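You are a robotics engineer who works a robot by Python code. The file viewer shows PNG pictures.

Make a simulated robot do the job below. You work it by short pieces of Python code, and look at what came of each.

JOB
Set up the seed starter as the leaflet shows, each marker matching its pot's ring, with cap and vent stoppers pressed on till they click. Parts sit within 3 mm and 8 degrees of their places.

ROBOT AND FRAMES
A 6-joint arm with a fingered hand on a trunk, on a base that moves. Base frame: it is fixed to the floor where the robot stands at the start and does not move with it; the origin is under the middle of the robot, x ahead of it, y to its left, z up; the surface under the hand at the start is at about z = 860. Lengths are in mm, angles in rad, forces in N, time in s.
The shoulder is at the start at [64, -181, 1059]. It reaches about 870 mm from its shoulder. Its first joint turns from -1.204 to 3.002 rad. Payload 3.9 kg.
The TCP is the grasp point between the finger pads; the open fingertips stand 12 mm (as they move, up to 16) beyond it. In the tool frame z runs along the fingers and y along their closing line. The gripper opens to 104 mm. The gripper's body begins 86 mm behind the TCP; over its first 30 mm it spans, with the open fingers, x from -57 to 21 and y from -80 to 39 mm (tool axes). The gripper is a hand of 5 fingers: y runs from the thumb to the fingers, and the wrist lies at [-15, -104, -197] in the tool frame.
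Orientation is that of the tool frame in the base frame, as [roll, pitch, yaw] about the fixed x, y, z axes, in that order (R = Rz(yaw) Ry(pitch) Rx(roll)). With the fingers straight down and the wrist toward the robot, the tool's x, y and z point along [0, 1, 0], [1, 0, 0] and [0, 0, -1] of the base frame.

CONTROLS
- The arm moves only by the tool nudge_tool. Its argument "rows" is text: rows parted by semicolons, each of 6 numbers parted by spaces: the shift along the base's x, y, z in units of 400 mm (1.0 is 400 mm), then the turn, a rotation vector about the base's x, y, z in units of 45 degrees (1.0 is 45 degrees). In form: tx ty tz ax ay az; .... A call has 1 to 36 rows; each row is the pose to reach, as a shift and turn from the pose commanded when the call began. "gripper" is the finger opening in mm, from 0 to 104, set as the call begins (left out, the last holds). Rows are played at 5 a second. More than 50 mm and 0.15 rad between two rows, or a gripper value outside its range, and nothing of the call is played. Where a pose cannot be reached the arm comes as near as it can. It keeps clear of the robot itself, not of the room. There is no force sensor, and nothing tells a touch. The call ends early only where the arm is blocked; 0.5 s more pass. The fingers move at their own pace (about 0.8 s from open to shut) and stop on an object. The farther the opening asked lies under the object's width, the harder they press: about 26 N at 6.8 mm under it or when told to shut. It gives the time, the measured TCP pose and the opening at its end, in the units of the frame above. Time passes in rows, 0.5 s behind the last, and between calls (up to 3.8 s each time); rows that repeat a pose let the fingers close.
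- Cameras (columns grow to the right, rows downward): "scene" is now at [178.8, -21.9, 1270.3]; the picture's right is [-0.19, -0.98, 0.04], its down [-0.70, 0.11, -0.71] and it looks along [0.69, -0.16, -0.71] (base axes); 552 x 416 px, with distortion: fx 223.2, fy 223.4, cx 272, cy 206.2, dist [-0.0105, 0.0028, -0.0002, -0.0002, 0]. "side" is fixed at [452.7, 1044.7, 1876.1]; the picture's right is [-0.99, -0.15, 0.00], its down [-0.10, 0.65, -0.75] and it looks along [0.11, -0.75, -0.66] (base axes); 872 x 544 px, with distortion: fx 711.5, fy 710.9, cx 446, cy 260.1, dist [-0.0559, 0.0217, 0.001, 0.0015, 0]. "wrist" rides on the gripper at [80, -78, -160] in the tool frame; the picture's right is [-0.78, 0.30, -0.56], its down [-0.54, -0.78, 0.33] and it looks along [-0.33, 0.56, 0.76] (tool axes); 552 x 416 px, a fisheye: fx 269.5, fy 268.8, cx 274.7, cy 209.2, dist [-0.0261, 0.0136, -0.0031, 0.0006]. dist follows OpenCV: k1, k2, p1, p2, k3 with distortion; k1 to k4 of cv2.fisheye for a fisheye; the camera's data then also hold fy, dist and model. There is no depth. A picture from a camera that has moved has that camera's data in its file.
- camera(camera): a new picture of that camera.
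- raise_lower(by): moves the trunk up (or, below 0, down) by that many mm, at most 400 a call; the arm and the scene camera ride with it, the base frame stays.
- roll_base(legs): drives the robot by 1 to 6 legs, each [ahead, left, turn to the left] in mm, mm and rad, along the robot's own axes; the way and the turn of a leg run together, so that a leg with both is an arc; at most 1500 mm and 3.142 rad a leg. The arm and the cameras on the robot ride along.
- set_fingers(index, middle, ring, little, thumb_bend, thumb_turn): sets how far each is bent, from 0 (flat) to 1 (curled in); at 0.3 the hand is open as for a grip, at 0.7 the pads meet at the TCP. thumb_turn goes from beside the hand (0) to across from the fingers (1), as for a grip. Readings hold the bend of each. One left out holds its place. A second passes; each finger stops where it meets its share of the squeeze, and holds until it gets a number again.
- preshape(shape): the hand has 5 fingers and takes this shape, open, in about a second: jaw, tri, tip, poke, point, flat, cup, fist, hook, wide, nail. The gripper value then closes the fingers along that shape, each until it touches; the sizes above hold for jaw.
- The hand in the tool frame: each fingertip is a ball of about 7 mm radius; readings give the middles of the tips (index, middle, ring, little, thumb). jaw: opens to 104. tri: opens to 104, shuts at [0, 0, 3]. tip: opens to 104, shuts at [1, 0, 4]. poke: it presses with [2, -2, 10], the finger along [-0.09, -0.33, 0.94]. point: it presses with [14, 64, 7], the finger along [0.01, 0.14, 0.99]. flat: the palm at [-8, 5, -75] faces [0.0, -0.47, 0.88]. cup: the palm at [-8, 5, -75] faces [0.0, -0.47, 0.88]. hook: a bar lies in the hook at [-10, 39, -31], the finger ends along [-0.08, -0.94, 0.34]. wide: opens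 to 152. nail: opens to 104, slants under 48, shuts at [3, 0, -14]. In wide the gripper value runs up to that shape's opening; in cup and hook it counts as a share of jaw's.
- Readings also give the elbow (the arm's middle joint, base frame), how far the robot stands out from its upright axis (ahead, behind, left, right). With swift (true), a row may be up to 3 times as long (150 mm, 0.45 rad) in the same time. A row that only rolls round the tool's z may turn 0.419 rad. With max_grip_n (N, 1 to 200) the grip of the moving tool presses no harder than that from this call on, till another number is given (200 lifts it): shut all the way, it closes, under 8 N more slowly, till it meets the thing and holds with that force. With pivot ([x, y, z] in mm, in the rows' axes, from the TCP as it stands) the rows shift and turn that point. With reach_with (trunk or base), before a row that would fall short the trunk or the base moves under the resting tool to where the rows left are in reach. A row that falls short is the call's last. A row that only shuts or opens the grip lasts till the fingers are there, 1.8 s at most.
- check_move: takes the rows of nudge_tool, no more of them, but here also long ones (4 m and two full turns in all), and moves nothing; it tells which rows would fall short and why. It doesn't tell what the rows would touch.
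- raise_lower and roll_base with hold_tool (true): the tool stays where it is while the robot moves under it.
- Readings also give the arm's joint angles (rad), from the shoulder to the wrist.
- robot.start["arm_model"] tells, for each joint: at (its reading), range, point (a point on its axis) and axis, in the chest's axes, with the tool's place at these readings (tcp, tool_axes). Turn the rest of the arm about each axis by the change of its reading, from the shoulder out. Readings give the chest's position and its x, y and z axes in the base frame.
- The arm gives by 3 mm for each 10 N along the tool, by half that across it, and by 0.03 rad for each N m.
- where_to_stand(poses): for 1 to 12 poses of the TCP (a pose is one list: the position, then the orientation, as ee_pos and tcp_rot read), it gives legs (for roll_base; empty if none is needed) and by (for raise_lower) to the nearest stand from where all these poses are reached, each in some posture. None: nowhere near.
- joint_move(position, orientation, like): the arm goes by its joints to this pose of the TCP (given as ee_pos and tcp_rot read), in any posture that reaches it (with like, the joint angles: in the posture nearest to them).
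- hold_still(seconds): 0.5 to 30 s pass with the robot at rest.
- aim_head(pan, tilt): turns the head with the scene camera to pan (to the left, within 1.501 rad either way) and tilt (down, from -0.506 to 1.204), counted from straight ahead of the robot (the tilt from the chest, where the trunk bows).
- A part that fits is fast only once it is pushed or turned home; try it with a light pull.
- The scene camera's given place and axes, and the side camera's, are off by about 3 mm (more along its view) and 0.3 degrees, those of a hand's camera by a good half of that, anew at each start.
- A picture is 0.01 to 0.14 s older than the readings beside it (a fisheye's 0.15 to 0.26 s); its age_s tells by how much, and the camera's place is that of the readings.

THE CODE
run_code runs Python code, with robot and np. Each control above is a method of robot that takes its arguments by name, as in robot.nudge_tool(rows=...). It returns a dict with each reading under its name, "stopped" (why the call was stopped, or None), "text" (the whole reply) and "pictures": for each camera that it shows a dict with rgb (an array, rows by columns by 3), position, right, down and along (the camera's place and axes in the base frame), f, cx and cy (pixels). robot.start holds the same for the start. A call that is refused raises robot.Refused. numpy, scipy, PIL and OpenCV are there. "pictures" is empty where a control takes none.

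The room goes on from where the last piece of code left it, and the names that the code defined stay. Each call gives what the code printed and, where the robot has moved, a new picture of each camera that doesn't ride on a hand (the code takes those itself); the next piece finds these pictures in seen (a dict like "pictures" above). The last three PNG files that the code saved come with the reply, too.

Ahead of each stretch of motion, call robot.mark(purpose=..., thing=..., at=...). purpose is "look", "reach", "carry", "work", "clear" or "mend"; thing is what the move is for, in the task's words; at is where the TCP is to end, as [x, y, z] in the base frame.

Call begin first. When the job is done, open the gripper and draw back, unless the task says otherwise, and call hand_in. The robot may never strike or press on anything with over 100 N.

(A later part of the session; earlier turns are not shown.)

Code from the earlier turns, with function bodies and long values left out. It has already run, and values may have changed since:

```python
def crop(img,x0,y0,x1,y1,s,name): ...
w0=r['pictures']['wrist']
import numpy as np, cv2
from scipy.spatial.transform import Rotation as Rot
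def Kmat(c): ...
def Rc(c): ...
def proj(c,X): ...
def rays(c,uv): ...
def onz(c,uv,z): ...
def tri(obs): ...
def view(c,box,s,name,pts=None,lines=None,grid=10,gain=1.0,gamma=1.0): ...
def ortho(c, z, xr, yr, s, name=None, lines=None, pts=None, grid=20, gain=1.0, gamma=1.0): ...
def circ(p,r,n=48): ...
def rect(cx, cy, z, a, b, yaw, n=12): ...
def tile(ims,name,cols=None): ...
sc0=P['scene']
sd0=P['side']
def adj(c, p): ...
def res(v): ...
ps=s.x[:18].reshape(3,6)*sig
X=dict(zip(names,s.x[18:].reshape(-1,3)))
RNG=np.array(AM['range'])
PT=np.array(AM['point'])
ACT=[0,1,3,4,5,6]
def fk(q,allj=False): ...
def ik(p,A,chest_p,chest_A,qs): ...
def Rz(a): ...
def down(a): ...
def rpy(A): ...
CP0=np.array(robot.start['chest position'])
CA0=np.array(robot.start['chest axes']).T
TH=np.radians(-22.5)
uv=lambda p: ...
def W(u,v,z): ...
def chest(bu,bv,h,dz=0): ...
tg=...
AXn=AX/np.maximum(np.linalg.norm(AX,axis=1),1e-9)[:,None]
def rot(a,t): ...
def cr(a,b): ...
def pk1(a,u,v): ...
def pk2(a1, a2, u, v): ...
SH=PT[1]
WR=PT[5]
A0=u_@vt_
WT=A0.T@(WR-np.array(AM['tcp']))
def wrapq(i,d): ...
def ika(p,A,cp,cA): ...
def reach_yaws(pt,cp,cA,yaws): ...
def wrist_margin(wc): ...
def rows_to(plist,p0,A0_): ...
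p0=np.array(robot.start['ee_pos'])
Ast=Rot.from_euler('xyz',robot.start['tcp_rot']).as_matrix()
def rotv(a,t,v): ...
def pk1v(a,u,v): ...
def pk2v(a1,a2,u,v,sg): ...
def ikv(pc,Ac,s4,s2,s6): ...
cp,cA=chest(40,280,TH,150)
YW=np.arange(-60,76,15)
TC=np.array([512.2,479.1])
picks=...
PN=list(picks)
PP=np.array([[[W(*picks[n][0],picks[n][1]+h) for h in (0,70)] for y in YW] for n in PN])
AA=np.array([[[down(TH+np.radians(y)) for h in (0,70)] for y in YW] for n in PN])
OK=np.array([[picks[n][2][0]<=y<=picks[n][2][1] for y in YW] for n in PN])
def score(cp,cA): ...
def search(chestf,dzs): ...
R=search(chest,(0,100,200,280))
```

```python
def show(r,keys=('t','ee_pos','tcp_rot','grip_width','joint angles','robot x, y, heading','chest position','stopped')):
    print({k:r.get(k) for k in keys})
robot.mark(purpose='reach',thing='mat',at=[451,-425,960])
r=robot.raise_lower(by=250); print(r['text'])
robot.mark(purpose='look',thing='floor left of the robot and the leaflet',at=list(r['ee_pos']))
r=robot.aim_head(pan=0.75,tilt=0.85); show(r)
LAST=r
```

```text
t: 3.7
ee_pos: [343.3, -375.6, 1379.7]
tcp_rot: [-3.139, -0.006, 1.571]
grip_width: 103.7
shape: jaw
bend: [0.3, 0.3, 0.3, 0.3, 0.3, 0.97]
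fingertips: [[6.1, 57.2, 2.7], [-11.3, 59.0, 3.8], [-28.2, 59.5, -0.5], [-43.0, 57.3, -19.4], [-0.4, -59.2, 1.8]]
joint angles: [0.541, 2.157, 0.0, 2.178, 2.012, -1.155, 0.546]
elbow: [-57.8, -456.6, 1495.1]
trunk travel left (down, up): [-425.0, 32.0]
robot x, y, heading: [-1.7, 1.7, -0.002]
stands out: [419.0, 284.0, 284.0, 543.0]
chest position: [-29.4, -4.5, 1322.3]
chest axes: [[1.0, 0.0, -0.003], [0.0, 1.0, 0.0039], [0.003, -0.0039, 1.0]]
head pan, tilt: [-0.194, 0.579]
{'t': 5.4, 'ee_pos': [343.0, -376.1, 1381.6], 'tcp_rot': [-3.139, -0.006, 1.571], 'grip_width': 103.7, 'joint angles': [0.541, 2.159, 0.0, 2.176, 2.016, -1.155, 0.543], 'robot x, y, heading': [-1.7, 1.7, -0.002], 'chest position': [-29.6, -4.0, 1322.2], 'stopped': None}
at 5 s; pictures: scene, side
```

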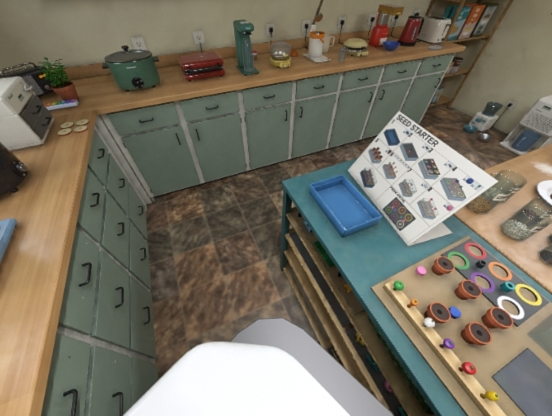

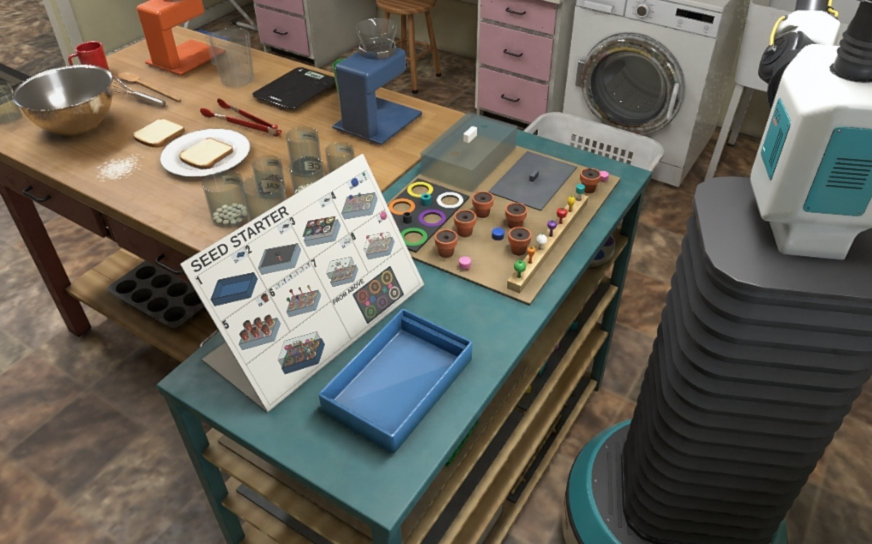

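```python
sc1=seen['scene']; print({k:v for k,v in sc1.items() if k!='rgb'})
for px in [(148,203),(151,280),(157,370)]: p=onz(sc1,px,0); print('floor',p,uv(p))
for px in [(97,116),(75,230),(42,410)]:
    for z in (860,900,920): p=onz(sc1,px,z); print('top',z,p,uv(p))
for px in [(283,181),(421,415)]: p=onz(sc1,px,862); print('table',p,uv(p))
CP1=np.array(r['chest position'])+[1.7,-1.7,0]; CA1=np.array(r['chest axes']).T
def chest1(bu,bv,h,dz=0): return W(bu,bv,0)+Rz(h)@(CP1+[0,0,dz]), Rz(h)@CA1
def search(chestf,dzs,bus=(-100,-60,-20,20,45)):
    R=[]
    for dz in dzs:
        for bu in bus:
            for bv in range(100,701,20):
                for ph in range(-30,61,5):
                    m=score(*chestf(bu,bv,TH+np.radians(ph),dz)).max(1)
                    R.append((int((m>0.06).sum()),round(float(np.sort(m[m>0.06])[:3].mean()),3) if (m>0.06).any() else 0,dz,bu,bv,ph,[n for n,k in zip(PN,m) if k<=0.06]))
    R.sort(key=lambda r:(-r[0],-r[1])); return R
R=search(chest1,(0,))
for x in R[:20]: print(x)
view(sc1,(0,60,330,416),3,'a.png',grid=50)
```

```text
{'position': array([  47.9,   47.8, 1530.7]), 'right': array([ 0.68, -0.73, -0.  ]), 'down': array([-0.55, -0.51, -0.66]), 'along': array([ 0.48,  0.45, -0.75]), 'f': 223.2, 'cx': 272.0, 'cy': 206.2, 'fy': 223.4, 'dist': array([-0.01,  0.  , -0.  , -0.  ,  0.  ]), 'model': 'radial', 'age_s': 0.054}
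floor [ 271.4  1840.72    0.  ] [-453.67 1804.46]
floor [ -69.34 1124.02    0.  ] [-494.21 1011.92]
floor [-300.48  610.42    0.  ] [-511.21  448.97]
top 860 [ 280.17 1772.66  860.  ] [-419.52 1744.95]
top 900 [ 266.32 1669.8   900.  ] [-392.96 1644.61]
top 920 [ 259.39 1618.36  920.  ] [-379.67 1594.44]
top 860 [-103.51  905.41  860.  ] [-442.11  796.88]
top 900 [-94.48 854.26 900.  ] [-414.2   753.08]
top 920 [-89.96 828.69 920.  ] [-400.24  731.18]
top 860 [-317.59  415.4   860.  ] [-452.38  262.24]
top 900 [-295.79  393.48  900.  ] [-423.85  250.33]
top 920 [-284.89  382.51  920.  ] [-409.59  244.37]
table [615.94 514.87 862.  ] [372.02 711.39]
table [ 250.99 -206.27  862.  ] [310.82 -94.52]
(19, 0.145, 0, -100, 360, 15, ['deck', 'mat', 'dome'])
(19, 0.119, 0, -60, 400, 15, ['deck', 'mat', 'dome'])
(19, 0.098, 0, -100, 340, 15, ['deck', 'mat', 'dome'])
(18, 0.157, 0, -100, 380, 15, ['pinkB', 'deck', 'mat', 'dome'])
(18, 0.144, 0, -60, 440, 10, ['pinkB', 'deck', 'mat', 'dome'])
(18, 0.136, 0, -100, 340, 20, ['pinkB', 'deck', 'mat', 'dome'])
(18, 0.133, 0, -60, 420, 15, ['pinkB', 'deck', 'mat', 'dome'])
(18, 0.123, 0, -20, 460, 10, ['pinkB', 'deck', 'mat', 'dome'])
(18, 0.119, 0, -60, 420, 10, ['pinkB', 'deck', 'mat', 'dome'])
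(18, 0.118, 0, -100, 240, 20, ['t3', 'deck', 'dome', 'tray0'])
(18, 0.108, 0, -60, 360, 15, ['deck', 'mat', 'dome', 'tray0'])
(18, 0.107, 0, -60, 380, 15, ['potF', 'deck', 'mat', 'dome'])
(18, 0.103, 0, -100, 320, 20, ['potF', 'deck', 'mat', 'dome'])
(18, 0.097, 0, -100, 380, 20, ['float', 'deck', 'mat', 'dome'])
(17, 0.233, 0, -60, 380, 10, ['t2', 'deck', 'mat', 'dome', 'tray0'])
(17, 0.223, 0, -100, 320, 15, ['t3', 'deck', 'mat', 'dome', 'tray0'])
(17, 0.22, 0, -60, 360, 10, ['t2', 'deck', 'mat', 'dome', 'tray0'])
(17, 0.219, 0, -100, 420, 15, ['potC', 'pinkB', 'deck', 'mat', 'dome'])
(17, 0.213, 0, -100, 400, 15, ['potC', 'pinkB', 'deck', 'mat', 'dome'])
(17, 0.212, 0, -100, 200, 15, ['t2', 't3', 'deck', 'dome', 'tray0'])
at 5 s; pictures: a.png
```

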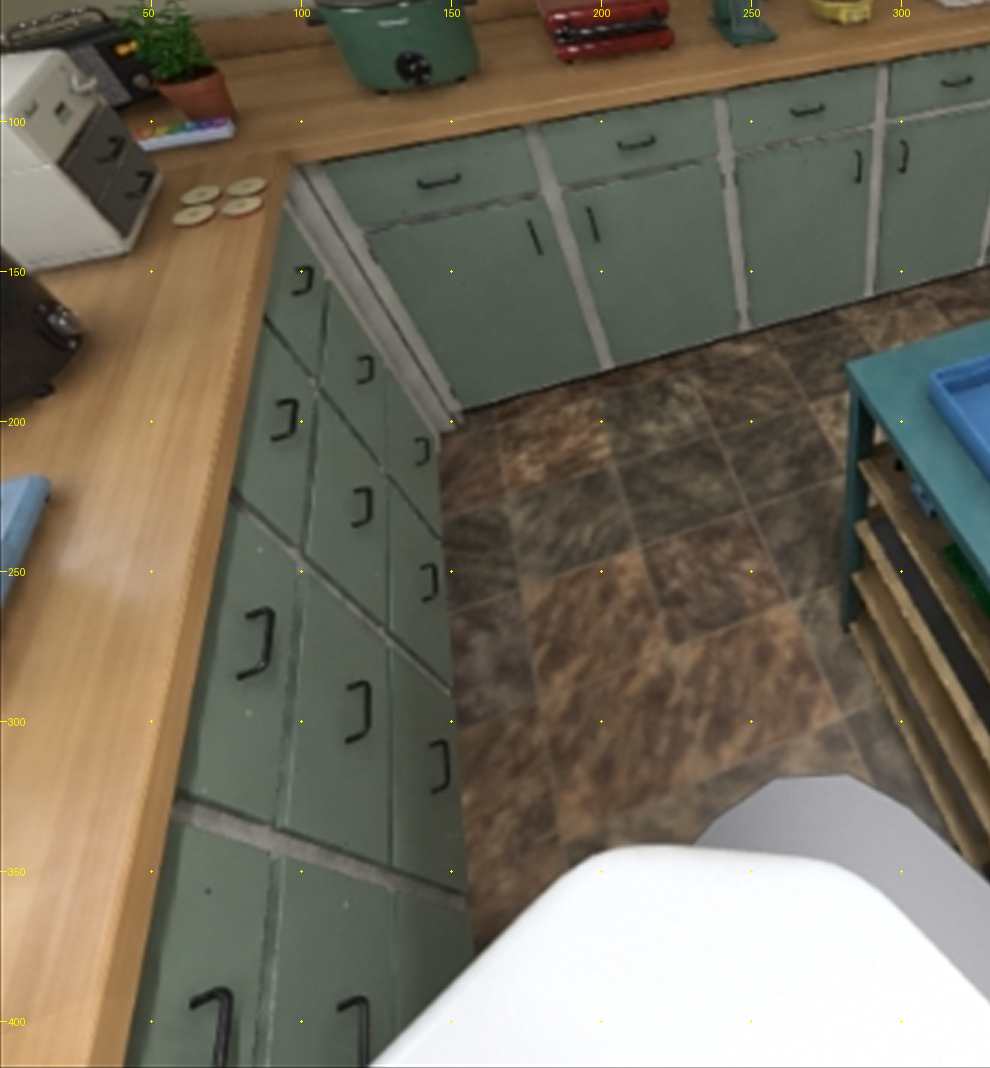

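```python
def marg(pts,yaw,cp,cA):
    pts=np.array(pts,float); A=np.broadcast_to(cA.T@down(TH+np.radians(yaw)),(len(pts),3,3))
    q,m=ikv((pts-cp)@cA,A,-1,1,1); return q,m
for st in [(-60,400,15),(-60,410,12),(-50,420,12),(-70,400,14)]:
    cp,cA=chest1(st[0],st[1],TH+np.radians(st[2])); print(st,YW)
    q,m=ikv((PP-cp)@cA,cA.T@AA,-1,1,1); m=m.min(-1)
    for n,row in zip(PN,m): print('%7s'%n,' '.join('%5.2f'%v if v>0 else '  .  ' for v in row))
for n,pts in [('mat',[W(580,-220,885),W(580,-220,990)]),('deck',[W(752,5,887),W(752,5,990)]),('dome',[W(758,-212,945),W(758,-212,1030)])]:
    out=[]
    for bu in (-60,-30,0,20,40):
        for bv in range(0,460,20):
            for ph in range(-30,21,5):
                m=marg(pts,0,*chest1(bu,bv,TH+np.radians(ph)))[1].min()
                if m>0.2: out.append((round(np.hypot(bu+60,bv-400)+abs(ph-15)*5),bu,bv,ph,round(float(m),2)))
    print(n,sorted(out)[:8])
```

```text
(-60, 400, 15) [-60 -45 -30 -15   0  15  30  45  60  75]
   potA  0.25  0.33  0.42  0.51  0.59  0.63  0.55  0.32   .     .  
   potB  0.32  0.41  0.51  0.62  0.63  0.50  0.27   .     .     .  
   potC  0.35  0.47  0.51  0.46  0.34  0.02   .     .     .     .  
   potD  0.26  0.44  0.59  0.51  0.50  0.57  0.59  0.34   .     .  
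   potE  0.07  0.26  0.40  0.29  0.19  0.18  0.29  0.46  0.66  0.40
   potF   .     .     .     .    0.14   .     .     .     .     .  
   blue  0.25  0.39  0.55  0.71  0.73  0.77  0.63  0.41   .     .  
  pinkA  0.14  0.24  0.35  0.46  0.58  0.65  0.67  0.60  0.48  0.27
  pinkB  0.27  0.22   .     .     .     .     .     .     .     .  
  green   .     .    0.18  0.23  0.20  0.11  0.09  0.19  0.35  0.53
  white  0.07  0.21   .     .     .     .     .     .    0.11  0.44
    red   .     .     .     .     .     .     .     .    0.31  0.36
 yellow   .     .     .     .     .     .     .    0.15  0.18   .  
  float   .     .     .     .     .     .    0.10   .     .     .  
     t0  0.06  0.06  0.09  0.16  0.22  0.21  0.20  0.20  0.18  0.13
     t1  0.12  0.20  0.24  0.29  0.32  0.33  0.34  0.33  0.29  0.23
     t2   .     .     .     .     .     .     .    0.08  0.15  0.18
     t3   .     .     .     .    0.03  0.09  0.15  0.21  0.26  0.29
   deck   .     .     .     .     .     .     .     .     .     .  
    mat   .     .     .     .     .     .     .     .     .     .  
   dome   .     .     .     .     .     .     .     .     .     .  
  tray0  0.02  0.01  0.03  0.06  0.12  0.19  0.27  0.34  0.35  0.28
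(-60, 410, 12) [-60 -45 -30 -15   0  15  30  45  60  75]
   potA  0.30  0.37  0.45  0.52  0.59  0.62  0.46  0.17   .     .  
   potB  0.37  0.45  0.54  0.62  0.55  0.40  0.09   .     .     .  
   potC  0.21  0.36  0.40  0.35  0.18   .     .     .     .     .  
   potD  0.28  0.43  0.60  0.69  0.69  0.69  0.49  0.18   .     .  
   potE  0.08  0.25  0.46  0.44  0.40  0.41  0.50  0.65  0.54  0.30
   potF  0.43  0.28  0.24  0.31   .     .     .     .     .     .  
   blue  0.28  0.41  0.55  0.68  0.78  0.71  0.54  0.28   .     .  
  pinkA  0.18  0.27  0.37  0.47  0.56  0.62  0.62  0.56  0.44  0.10
  pinkB  0.08   .     .     .     .     .     .     .     .     .  
  green   .     .    0.17  0.27  0.29  0.28  0.29  0.37  0.51  0.49
  white  0.05  0.29  0.18   .     .     .     .    0.15  0.42  0.49
    red  0.27   .     .     .     .     .     .    0.28  0.49  0.22
 yellow  0.14   .     .     .     .     .    0.12  0.37   .     .  
  float  0.10   .     .     .     .    0.08  0.22   .     .     .  
     t0  0.02  0.02  0.05  0.12  0.22  0.22  0.20  0.19  0.16  0.10
     t1  0.15  0.17  0.20  0.25  0.32  0.34  0.34  0.32  0.28  0.22
     t2   .     .     .     .     .     .     .    0.04  0.11  0.16
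     t3   .     .     .     .     .    0.05  0.11  0.17  0.22  0.26
   deck   .     .     .     .     .     .     .     .     .     .  
    mat   .     .     .     .     .     .     .     .     .     .  
   dome   .     .     .     .     .     .     .     .     .     .  
  tray0   .     .     .    0.02  0.08  0.15  0.23  0.30  0.34  0.28
(-50, 420, 12) [-60 -45 -30 -15   0  15  30  45  60  75]
   potA  0.27  0.35  0.43  0.52  0.59  0.62  0.52  0.26   .     .  
   potB  0.35  0.43  0.53  0.62  0.59  0.45  0.18   .     .     .  
   potC  0.30  0.42  0.45  0.40  0.24   .     .     .     .     .  
   potD  0.29  0.45  0.63  0.61  0.62  0.70  0.51  0.21   .     .  
   potE  0.09  0.28  0.46  0.36  0.30  0.31  0.41  0.57  0.58  0.33
   potF  0.36  0.18  0.15  0.28   .     .     .     .     .     .  
   blue  0.28  0.41  0.56  0.71  0.80  0.74  0.57  0.32   .     .  
  pinkA  0.16  0.26  0.36  0.47  0.57  0.64  0.64  0.57  0.44  0.21
  pinkB  0.04   .     .     .     .     .     .     .     .     .  
  green   .     .    0.20  0.24  0.23  0.17  0.18  0.28  0.43  0.54
  white  0.09  0.26  0.01   .     .     .     .     .    0.32  0.53
    red  0.12   .     .     .     .     .     .    0.16  0.49  0.22
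 yellow   .     .     .     .     .     .     .    0.36   .     .  
  float   .     .     .     .     .     .    0.19   .     .     .  
     t0  0.02  0.02  0.06  0.13  0.22  0.20  0.19  0.19  0.16  0.10
     t1  0.13  0.17  0.21  0.26  0.32  0.32  0.32  0.30  0.26  0.20
     t2   .     .     .     .     .     .     .    0.04  0.12  0.14
     t3   .     .     .     .     .    0.05  0.11  0.18  0.23  0.26
   deck   .     .     .     .     .     .     .     .     .     .  
    mat   .     .     .     .     .     .     .     .     .     .  
   dome   .     .     .     .     .     .     .     .     .     .  
  tray0   .     .     .    0.03  0.09  0.16  0.24  0.31  0.32  0.25
(-70, 400, 14) [-60 -45 -30 -15   0  15  30  45  60  75]
   potA  0.30  0.37  0.45  0.53  0.60  0.61  0.45  0.15   .     .  
   potB  0.37  0.45  0.54  0.61  0.54  0.39  0.08   .     .     .  
   potC  0.20  0.35  0.40  0.35  0.19   .     .     .     .     .  
   potD  0.27  0.43  0.60  0.65  0.65  0.69  0.51  0.21   .     .  
   potE  0.07  0.25  0.46  0.42  0.36  0.37  0.46  0.60  0.58  0.33
   potF  0.33  0.12  0.00  0.21   .     .     .     .     .     .  
   blue  0.28  0.40  0.55  0.69  0.80  0.72  0.55  0.29   .     .  
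  pinkA  0.18  0.27  0.37  0.47  0.57  0.64  0.64  0.58  0.44  0.08
  pinkB  0.15  0.09   .     .     .     .     .     .     .     .  
  green   .     .    0.16  0.27  0.30  0.26  0.26  0.35  0.48  0.52
  white  0.04  0.29  0.15   .     .     .     .    0.00  0.36  0.54
    red  0.21   .     .     .     .     .     .    0.14  0.51  0.25
 yellow  0.00   .     .     .     .     .     .    0.41  0.01   .  
  float   .     .     .     .     .     .    0.28   .     .     .  
     t0  0.06  0.06  0.09  0.16  0.24  0.22  0.22  0.21  0.19  0.13
     t1  0.14  0.20  0.23  0.28  0.35  0.36  0.36  0.34  0.30  0.24
     t2   .     .     .     .     .     .     .    0.07  0.14  0.20
     t3   .     .     .    0.00  0.03  0.08  0.14  0.20  0.25  0.25
   deck   .     .     .     .     .     .     .     .     .     .  
    mat   .     .     .     .     .     .     .     .     .     .  
   dome   .     .     .     .     .     .     .     .     .     .  
  tray0  0.02  0.02  0.03  0.06  0.12  0.19  0.26  0.32  0.37  0.30
mat [(85, -30, 320, 15, 0.22), (85, 0, 340, 15, 0.33), (89, 20, 360, 15, 0.33), (100, 0, 320, 15, 0.41), (100, 20, 340, 15, 0.22), (104, -30, 300, 15, 0.38), (110, -30, 320, 20, 0.32), (110, 0, 340, 10, 0.23)]
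deck [(108, 40, 360, 15, 0.29), (117, 40, 340, 15, 0.36), (125, 20, 340, 20, 0.29), (125, 40, 400, 20, 0.25), (127, 40, 380, 20, 0.34), (128, 20, 300, 15, 0.26), (128, 40, 320, 15, 0.42), (133, 40, 360, 20, 0.42)]
dome [(231, 40, 220, 20, 0.23), (242, 40, 180, 15, 0.31), (249, 40, 200, 20, 0.34), (259, 20, 180, 20, 0.21), (260, 40, 160, 15, 0.39), (267, 40, 180, 20, 0.43), (272, 20, 140, 15, 0.25), (278, 20, 160, 20, 0.32)]
at 5 s; pictures: none, as the robot has not moved
```

```python
YW=np.arange(-45,61,7.5)
def mk(picks):
    PN=list(picks)
    PP=np.array([[[W(*picks[n][0],picks[n][1]+h) for h in (0,60)] for y in YW] for n in PN])
    AA=np.array([[[down(TH+np.radians(y)) for h in (0,60)] for y in YW] for n in PN])
    OK=np.array([[picks[n][2][0]<=y<=picks[n][2][1] for y in YW] for n in PN]); return PN,PP,AA,OK
def best(picks,top=5,bus=(-85,-60,-30,0,30),dzs=(0,)):
    PN,PP,AA,OK=mk(picks); R=[]
    for dz in dzs:
      for bu in bus:
        for bv in range(240,641,20):
            for ph in range(-15,36,3):
                cp,cA=chest1(bu,bv,TH+np.radians(ph),dz); m=np.where(OK,ikv((PP-cp)@cA,cA.T@AA,-1,1,1)[1].min(-1),-1)
                R.append((round(float(m.max(1).min()),2),dz,bu,bv,ph,dict(zip(PN,YW[m.argmax(1)].tolist()))))
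    R.sort(key=lambda r:-r[0])
    for x in R[:top]: print('  ',x)
pl={'green':(-42,80),'purple':(-42,0),'white':(-42,-80),'red':(42,80),'orange':(42,0),'yellow':(42,-80)}
X['orange']=X['orange_t']-[0,0,10]
pk=lambda n,z,r=(-45,45):{n:(uv(X[n]),z,r)}
print('cap+float'); best({**pk('blue',880,(-45,0)),**pk('float',920),'neck':(TC+[0,40],920,(-45,45)),'tube':(TC+[0,-40],935,(-45,45))},3)
print('+tray0'); best({**pk('blue',880,(-45,0)),**pk('float',920),'neck':(TC+[0,40],920,(-45,45)),'tube':(TC+[0,-40],925,(0,0))},3)
print('pots A-E'); d={}
for n in 'ABCDE': d.update(pk('pot'+n,910))
for n in pl: d['t'+n]=(TC+pl[n],910,(-23,23))
best(d,3)
print('potF'); best({**pk('potF',910),'t':(TC+pl['white'],910,(-23,23))},3)
print('markers'); d={}
for n in pl: d.update(pk(n,920)); d['t'+n]=(TC+pl[n],940,(-45,60))
best(d,3,dzs=(0,30))
print('pinkB'); best({**pk('pinkB',880),'t':(TC+[0,-74],975,(-45,60))},3)
```

```text
cap+float
   (0.34, 0, -85, 500, 15, {'blue': -37.5, 'float': -45.0, 'neck': 15.0, 'tube': 37.5})
   (0.32, 0, -85, 460, 12, {'blue': -30.0, 'float': -45.0, 'neck': 45.0, 'tube': 15.0})
   (0.32, 0, -85, 480, 9, {'blue': -30.0, 'float': -45.0, 'neck': 45.0, 'tube': 7.5})
+tray0
   (0.34, 0, -85, 500, 9, {'blue': -37.5, 'float': -45.0, 'neck': 45.0, 'tube': 0.0})
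   (0.33, 0, -85, 460, 12, {'blue': -30.0, 'float': -45.0, 'neck': 45.0, 'tube': 0.0})
   (0.33, 0, -85, 480, 12, {'blue': -30.0, 'float': -45.0, 'neck': 37.5, 'tube': 0.0})
pots A-E
   (0.22, 0, -85, 440, 21, {'potA': -7.5, 'potB': -30.0, 'potC': -37.5, 'potD': -45.0, 'potE': -45.0, 'tgreen': 22.5, 'tpurple': 22.5, 'twhite': 22.5, 'tred': 22.5, 'torange': 22.5, 'tyellow': 22.5})
   (0.19, 0, -85, 400, 24, {'potA': 7.5, 'potB': -15.0, 'potC': -30.0, 'potD': 37.5, 'potE': -45.0, 'tgreen': 22.5, 'tpurple': 22.5, 'twhite': 22.5, 'tred': 22.5, 'torange': 22.5, 'tyellow': 22.5})
   (0.19, 0, -60, 480, 18, {'potA': -7.5, 'potB': -30.0, 'potC': -37.5, 'potD': -45.0, 'potE': 45.0, 'tgreen': 22.5, 'tpurple': 22.5, 'twhite': 22.5, 'tred': 22.5, 'torange': 22.5, 'tyellow': 22.5})
potF
   (0.33, 0, -85, 400, 12, {'potF': -45.0, 't': 22.5})
   (0.33, 0, -85, 420, 12, {'potF': -45.0, 't': 7.5})
   (0.32, 0, -85, 380, 15, {'potF': -7.5, 't': 22.5})
markers
   (0.33, 30, -85, 500, 15, {'green': -37.5, 'tgreen': 37.5, 'purple': 30.0, 'tpurple': 37.5, 'white': 45.0, 'twhite': 45.0, 'red': 15.0, 'tred': 52.5, 'orange': 45.0, 'torange': 30.0, 'yellow': -7.5, 'tyellow': 30.0})
   (0.33, 30, -85, 520, 15, {'green': -45.0, 'tgreen': 30.0, 'purple': 30.0, 'tpurple': 37.5, 'white': 45.0, 'twhite': 45.0, 'red': 7.5, 'tred': 45.0, 'orange': 45.0, 'torange': 30.0, 'yellow': -45.0, 'tyellow': 30.0})
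   (0.33, 30, -85, 540, 12, {'green': 45.0, 'tgreen': 30.0, 'purple': 15.0, 'tpurple': 37.5, 'white': 30.0, 'twhite': 37.5, 'red': -45.0, 'tred': 45.0, 'orange': 45.0, 'torange': 22.5, 'yellow': -45.0, 'tyellow': 30.0})
pinkB
   (0.28, 0, -85, 240, 18, {'pinkB': 30.0, 't': 60.0})
   (0.27, 0, -85, 280, 15, {'pinkB': 7.5, 't': 52.5})
   (0.27, 0, -85, 300, 15, {'pinkB': 0.0, 't': 45.0})
at 5 s; pictures: none, as the robot has not moved
```

```python
d={}
for n in ['blue','float','potA','potB','potC','potD','potE','potF','pinkA','pinkB']: d.update(pk(n,X[n][2]-3))
for n in pl: d.update(pk(n,920))
for n in pl: d['t'+n]=(TC+pl[n],910,(0,0))
d['tray0']=(TC,885,(0,0))
PN,PP,AA,OK=mk(d)
for st in [(-75,470,15),(-75,490,15),(-75,450,18)]:
    cp,cA=chest1(st[0],st[1],TH+np.radians(st[2])); print(st); print(' '*7,' '.join('%5.0f'%y for y in YW))
    q,m=ikv((PP-cp)@cA,cA.T@AA,-1,1,1); m=m.min(-1)
    for n,row in zip(PN,m): print('%7s'%n,' '.join('%5.2f'%v if v>0 else '  .  ' for v in row))
for n,pts in [('mat',[W(580,-220,885),W(580,-220,990)]),('deck',[W(752,5,887),W(752,5,990)])]:
  for st in [(0,320,15),(0,300,15),(-10,280,10),(30,320,15),(30,300,15),(30,280,15)]:
    q,m=marg(pts,0,*chest1(st[0],st[1],TH+np.radians(st[2]))); print(n,st,m,q[0])
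```

```text
470, 15)
          -45   -38   -30   -22   -15    -8     0     8    15    22    30    38    45    52    60
   blue  0.56  0.64  0.72  0.72  0.70  0.65  0.60  0.52  0.42  0.30  0.10   .     .     .     .  
  float   .     .     .     .     .    0.12  0.22   .     .     .     .     .     .     .     .  
   potA  0.46  0.51  0.56  0.60  0.62  0.60  0.56  0.50  0.42  0.30  0.13   .     .     .     .  
   potB  0.37  0.41  0.42  0.41  0.38  0.33  0.24  0.09   .     .     .     .     .     .     .  
   potC   .     .     .     .     .     .     .     .     .     .     .     .     .     .     .  
   potD  0.61  0.70  0.72  0.69  0.66  0.61  0.53  0.44  0.32  0.14   .     .     .     .     .  
   potE  0.47  0.45  0.39  0.33  0.28  0.25  0.24  0.26  0.31  0.38  0.47  0.56  0.60  0.49  0.36
   potF   .     .     .     .     .     .     .     .     .     .     .     .     .     .     .  
  pinkA  0.36  0.42  0.49  0.55  0.61  0.67  0.72  0.75  0.77  0.72  0.64  0.55  0.44  0.29  0.07
  pinkB   .     .     .     .     .     .     .     .     .     .     .     .     .     .     .  
  green  0.19  0.32  0.29  0.21  0.13  0.01   .     .     .     .     .     .    0.14  0.27  0.39
 purple   .     .     .     .     .     .     .     .     .     .     .     .    0.27  0.45  0.37
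  white  0.02   .     .     .     .     .     .     .     .     .     .     .    0.02  0.28  0.44
    red   .     .     .     .     .     .     .     .     .     .    0.13  0.37  0.23   .     .  
 orange  0.28  0.18  0.02   .     .     .     .     .     .     .     .     .     .    0.21  0.37
 yellow   .     .     .     .     .     .     .     .    0.16  0.24   .     .     .     .     .  
 tgreen   .     .     .     .     .    0.00  0.04  0.07  0.11  0.16  0.20  0.24  0.28  0.30  0.27
tpurple  0.08  0.09  0.11  0.14  0.17  0.21  0.26  0.30  0.32  0.31  0.31  0.30  0.30  0.28  0.26
 twhite  0.15  0.18  0.20  0.22  0.23  0.25  0.27  0.29  0.31  0.33  0.35  0.37  0.37  0.36  0.34
   tred  0.09  0.09  0.10  0.11  0.13  0.15  0.18  0.21  0.24  0.27  0.30  0.33  0.36  0.38  0.40
torange  0.21  0.22  0.24  0.26  0.29  0.32  0.35  0.39  0.42  0.44  0.44  0.44  0.42  0.41  0.38
tyellow  0.24  0.27  0.30  0.33  0.35  0.37  0.39  0.41  0.43  0.44  0.44  0.44  0.43  0.41  0.38
  tray0  0.16  0.17  0.19  0.21  0.24  0.28  0.31  0.35  0.39  0.43  0.44  0.43  0.42  0.40  0.37
(-75, 490, 15)
          -45   -38   -30   -22   -15    -8     0     8    15    22    30    38    45    52    60
   blue  0.60  0.68  0.68  0.66  0.63  0.58  0.51  0.42  0.30  0.13   .     .     .     .     .  
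  float  0.04   .     .    0.08  0.22  0.14   .     .     .     .     .     .     .     .     .  
   potA  0.49  0.54  0.58  0.59  0.58  0.55  0.50  0.43  0.34  0.20   .     .     .     .     .  
   potB  0.30  0.33  0.34  0.33  0.29  0.21  0.08   .     .     .     .     .     .     .     .  
   potC   .     .     .     .     .     .     .     .     .     .     .     .     .     .     .  
   potD  0.65  0.66  0.65  0.62  0.57  0.51  0.42  0.31  0.13   .     .     .     .     .     .  
   potE  0.50  0.42  0.36  0.29  0.24  0.22  0.22  0.25  0.31  0.39  0.49  0.60  0.50  0.37  0.20
   potF   .     .     .     .     .     .     .     .     .     .     .     .     .     .     .  
  pinkA  0.39  0.45  0.52  0.58  0.65  0.71  0.75  0.78  0.74  0.67  0.58  0.48  0.35  0.17   .  
  pinkB   .     .     .     .     .     .     .     .     .     .     .     .     .     .     .  
  green  0.27  0.30  0.22  0.11   .     .     .     .     .     .     .     .    0.07  0.24  0.37
 purple   .     .     .     .     .     .     .     .     .     .     .    0.14  0.37  0.36  0.19
  white   .     .     .     .     .     .     .     .     .     .     .     .    0.11  0.33  0.49
    red   .     .     .     .     .     .     .     .     .    0.01  0.31  0.21   .     .     .  
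 orange  0.20  0.05   .     .     .     .     .     .     .     .     .     .     .    0.22  0.39
 yellow   .     .     .     .     .     .     .    0.15  0.21   .     .     .     .     .     .  
 tgreen   .     .     .     .    0.02  0.05  0.08  0.12  0.17  0.21  0.26  0.30  0.31  0.29  0.26
tpurple  0.13  0.14  0.16  0.19  0.23  0.27  0.31  0.31  0.31  0.31  0.31  0.31  0.30  0.29  0.27
 twhite  0.12  0.15  0.17  0.19  0.22  0.24  0.27  0.30  0.33  0.36  0.38  0.40  0.40  0.39  0.37
   tred  0.12  0.12  0.13  0.15  0.17  0.19  0.22  0.25  0.28  0.32  0.35  0.38  0.40  0.42  0.42
torange  0.25  0.26  0.28  0.30  0.33  0.37  0.40  0.43  0.43  0.44  0.44  0.43  0.42  0.40  0.38
tyellow  0.22  0.26  0.29  0.31  0.34  0.37  0.39  0.41  0.43  0.45  0.45  0.45  0.44  0.42  0.39
  tray0  0.20  0.22  0.24  0.26  0.29  0.33  0.37  0.41  0.43  0.43  0.43  0.43  0.42  0.40  0.37
(-75, 450, 18)
          -45   -38   -30   -22   -15    -8     0     8    15    22    30    38    45    52    60
   blue  0.54  0.63  0.72  0.72  0.70  0.69  0.70  0.65  0.57  0.47  0.34  0.16   .     .     .  
  float   .     .     .     .     .     .     .     .    0.09   .     .     .     .     .     .  
   potA  0.41  0.46  0.52  0.57  0.62  0.67  0.66  0.61  0.54  0.46  0.34  0.17   .     .     .  
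   potB  0.50  0.53  0.55  0.54  0.52  0.48  0.42  0.33  0.19   .     .     .     .     .     .  
   potC  0.17  0.20  0.20  0.16  0.07   .     .     .     .     .     .     .     .     .     .  
   potD  0.62  0.58  0.52  0.49  0.47  0.47  0.50  0.55  0.49  0.37  0.21   .     .     .     .  
   potE  0.39  0.30  0.20  0.07   .     .     .     .     .     .    0.16  0.30  0.43  0.56  0.52
   potF  0.21  0.14   .     .     .     .     .     .     .     .     .     .     .     .     .  
  pinkA  0.32  0.39  0.46  0.53  0.60  0.67  0.73  0.78  0.80  0.81  0.74  0.66  0.56  0.45  0.31
  pinkB   .     .     .     .     .     .     .     .     .     .     .     .     .     .     .  
  green  0.19  0.28  0.19  0.08   .     .     .     .     .     .     .     .     .     .    0.12
 purple   .     .     .     .     .     .     .     .     .     .     .     .     .     .    0.27
  white   .     .     .     .     .     .     .     .     .     .     .     .     .     .     .  
    red   .     .     .     .     .     .     .     .     .     .     .     .    0.10  0.30  0.10
 orange  0.14   .     .     .     .     .     .     .     .     .     .     .     .     .     .  
 yellow   .     .     .     .     .     .     .     .     .     .    0.08  0.09   .     .     .  
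 tgreen   .     .     .     .     .    0.02  0.05  0.09  0.13  0.17  0.22  0.26  0.30  0.31  0.28
tpurple  0.10  0.11  0.13  0.15  0.18  0.22  0.27  0.31  0.31  0.31  0.31  0.31  0.30  0.29  0.28
 twhite  0.12  0.15  0.18  0.20  0.21  0.23  0.25  0.27  0.30  0.33  0.35  0.37  0.38  0.38  0.36
   tred  0.11  0.12  0.12  0.14  0.15  0.17  0.20  0.23  0.26  0.29  0.32  0.35  0.38  0.40  0.42
torange  0.23  0.24  0.26  0.28  0.31  0.34  0.37  0.40  0.44  0.44  0.44  0.44  0.43  0.41  0.39
tyellow  0.21  0.24  0.27  0.30  0.33  0.35  0.37  0.40  0.42  0.43  0.44  0.45  0.44  0.42  0.39
  tray0  0.18  0.19  0.21  0.23  0.26  0.29  0.33  0.37  0.41  0.44  0.44  0.43  0.42  0.41  0.38
mat (0, 320, 15) [0.47 0.41] [ 0.23  1.04 -0.    1.02  1.16 -0.88 -0.27]
mat (0, 300, 15) [0.58 0.36] [ 0.17  1.05 -0.    1.13  1.12 -0.87 -0.16]
mat (-10, 280, 10) [0.54 0.77] [ 0.39  0.88 -0.    1.09  0.93 -1.   -0.22]
mat (30, 320, 15) [ 0.64 -1.  ] [-0.01  1.14 -0.    1.19  1.25 -0.76 -0.13]
mat (30, 300, 15) [ 0.64 -1.  ] [-0.06  1.15 -0.    1.28  1.19 -0.75 -0.01]
mat (30, 280, 15) [ 0.61 -1.  ] [-0.1   1.16 -0.    1.37  1.12 -0.75  0.1 ]
deck (0, 320, 15) [-1.    0.36] [ 1.05  0.52 -0.    0.37  0.43 -0.85 -0.3 ]
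deck (0, 300, 15) [-1.    0.41] [ 1.05  0.49 -0.    0.37  0.39 -0.85 -0.26]
deck (-10, 280, 10) [-1.    0.15] [ 1.09  0.38 -0.    0.37  0.31 -0.86 -0.23]
deck (30, 320, 15) [0.32 0.62] [ 0.75  0.56 -0.    0.87  0.46 -1.05 -0.1 ]
deck (30, 300, 15) [0.37 0.65] [ 0.73  0.53 -0.    0.92  0.43 -1.07 -0.06]
deck (30, 280, 15) [0.42 0.63] [ 0.72  0.5  -0.    0.97  0.39 -1.09 -0.02]
at 5 s; pictures: none, as the robot has not moved
```

```python
S={'r':r}
def upd(r): S['r']=r; return r
def pose(r=None):
    r=r or S['r']; return np.array(r['ee_pos']),Rot.from_euler('xyz',r['tcp_rot']).as_matrix()
def chestnow(r=None):
    r=r or S['r']; A=np.array(r['chest axes']).T; u,s,vt=np.linalg.svd(A); return np.array(r['chest position']),u@vt
def leg_to(bu,bv,ph):
    x,y,h=S['r']['robot x, y, heading']; t=W(bu,bv,0); dh=TH+np.radians(ph)-h
    d=(Rz(-h)@np.array([t[0]-x,t[1]-y,0]))[:2]
    if abs(dh)>1e-4:
        Vm=np.array([[np.sin(dh),-(1-np.cos(dh))],[1-np.cos(dh),np.sin(dh)]])/dh; d=np.linalg.solve(Vm,d)
    return [float(d[0]),float(d[1]),float(dh)]
def base_uv():
    x,y,h=S['r']['robot x, y, heading']; return np.r_[uv([x,y]),np.degrees(h-TH)]
def drive(bu,bv,ph,**k):
    L=leg_to(bu,bv,ph); r=upd(robot.roll_base(legs=[L],**k)); print('leg',np.round(L,3),'-> base',base_uv(),r['stopped']); return r
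SHOTS={}
def shot(name,cam='wrist'):
    r=robot.camera(camera=cam); c=r['pictures'][cam]; c['state']={k:v for k,v in S['r'].items() if k not in('pictures','text')}; SHOTS[name]=c; return c
SHOTS.update(sc0=sc0,sd0=sd0,w0=w0,sc1=sc1)
matc=(X['mat_fl']+X['mat_nl']+X['mat_nr']+X['mat_fr'])/4; print(matc)
robot.mark(purpose='reach',thing='mat',at=[float(matc[0]),float(matc[1]),985])
drive(-10,280,10)
upd(robot.aim_head(pan=-0.5,tilt=0.85))
cp,cA=chestnow(); tgt=np.r_[matc[:2],985]
q,m=ikv(((tgt-cp)@cA)[None],(cA.T@down(TH))[None],-1,1,1); print(q,m)
r=upd(robot.joint_move(position=tgt.tolist(),orientation=rpy(down(TH)).tolist(),like=q[0].tolist())); show(r)
c=shot('w1'); view(c,(0,0,552,416),2,'a.png',grid=50)
```

```text
[ 451.35 -425.42  871.51]
leg [ 70.49 270.7   -0.22] -> base [ -9.88 272.89   9.95] None
[[ 0.35  1.05 -0.    1.35  1.01 -1.15 -0.03]] [0.77]
{'t': 13.9, 'ee_pos': [452.0, -425.8, 986.1], 'tcp_rot': [-3.139, -0.001, 1.176], 'grip_width': 103.7, 'joint angles': [0.344, 0.929, 0.0, 1.342, 0.885, -1.124, -0.012], 'robot x, y, heading': [95.3, 255.7, -0.219], 'chest position': [70.5, 260.4, 1322.5], 'stopped': None}
at 14 s; pictures: scene, side, a.png
```

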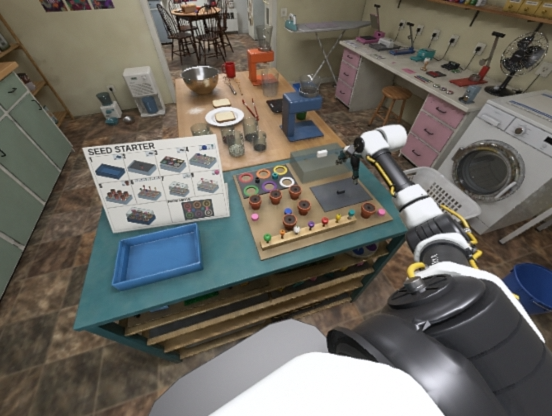

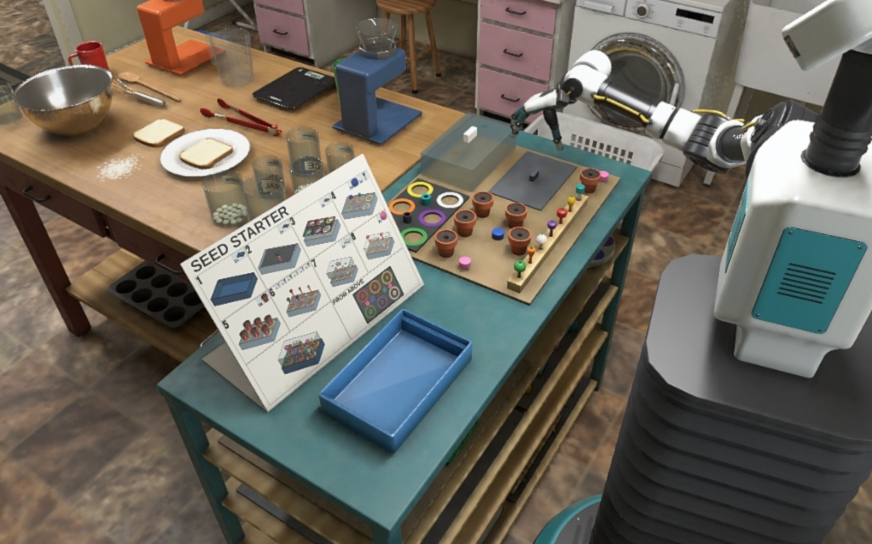

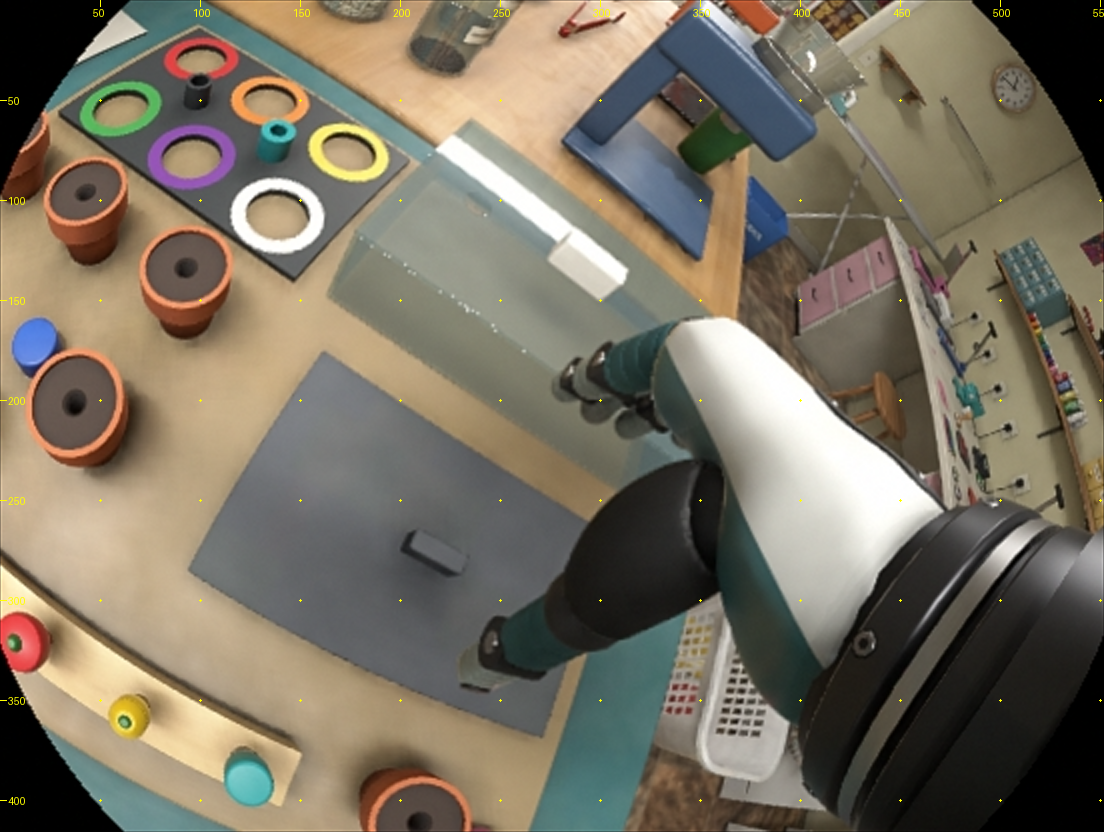

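```python
p,A=fk(np.array(S['r']['joint angles'])); cp,cA=chestnow(); print(cp+cA@p-pose()[0], Rot.from_matrix(cA@A@pose()[1].T).as_rotvec())
SHOTS['sc2']=seen['scene']; SHOTS['sd2']=seen['side']
w1=SHOTS['w1']; W1=adj(w1,ps[2]); pts=np.array(list(X.values()))
view(W1,(0,5,250,200),5,'a.png',pts=pts)
view(W1,(0,190,300,416),4.5,'b.png',pts=pts)
view(W1,(190,255,245,300),16,'c.png',grid=5,gain=1.8)
```

```text
[-1.26  3.01  3.64] [-0. -0.  0.]
at 14 s; pictures: a.png, b.png, c.png
```

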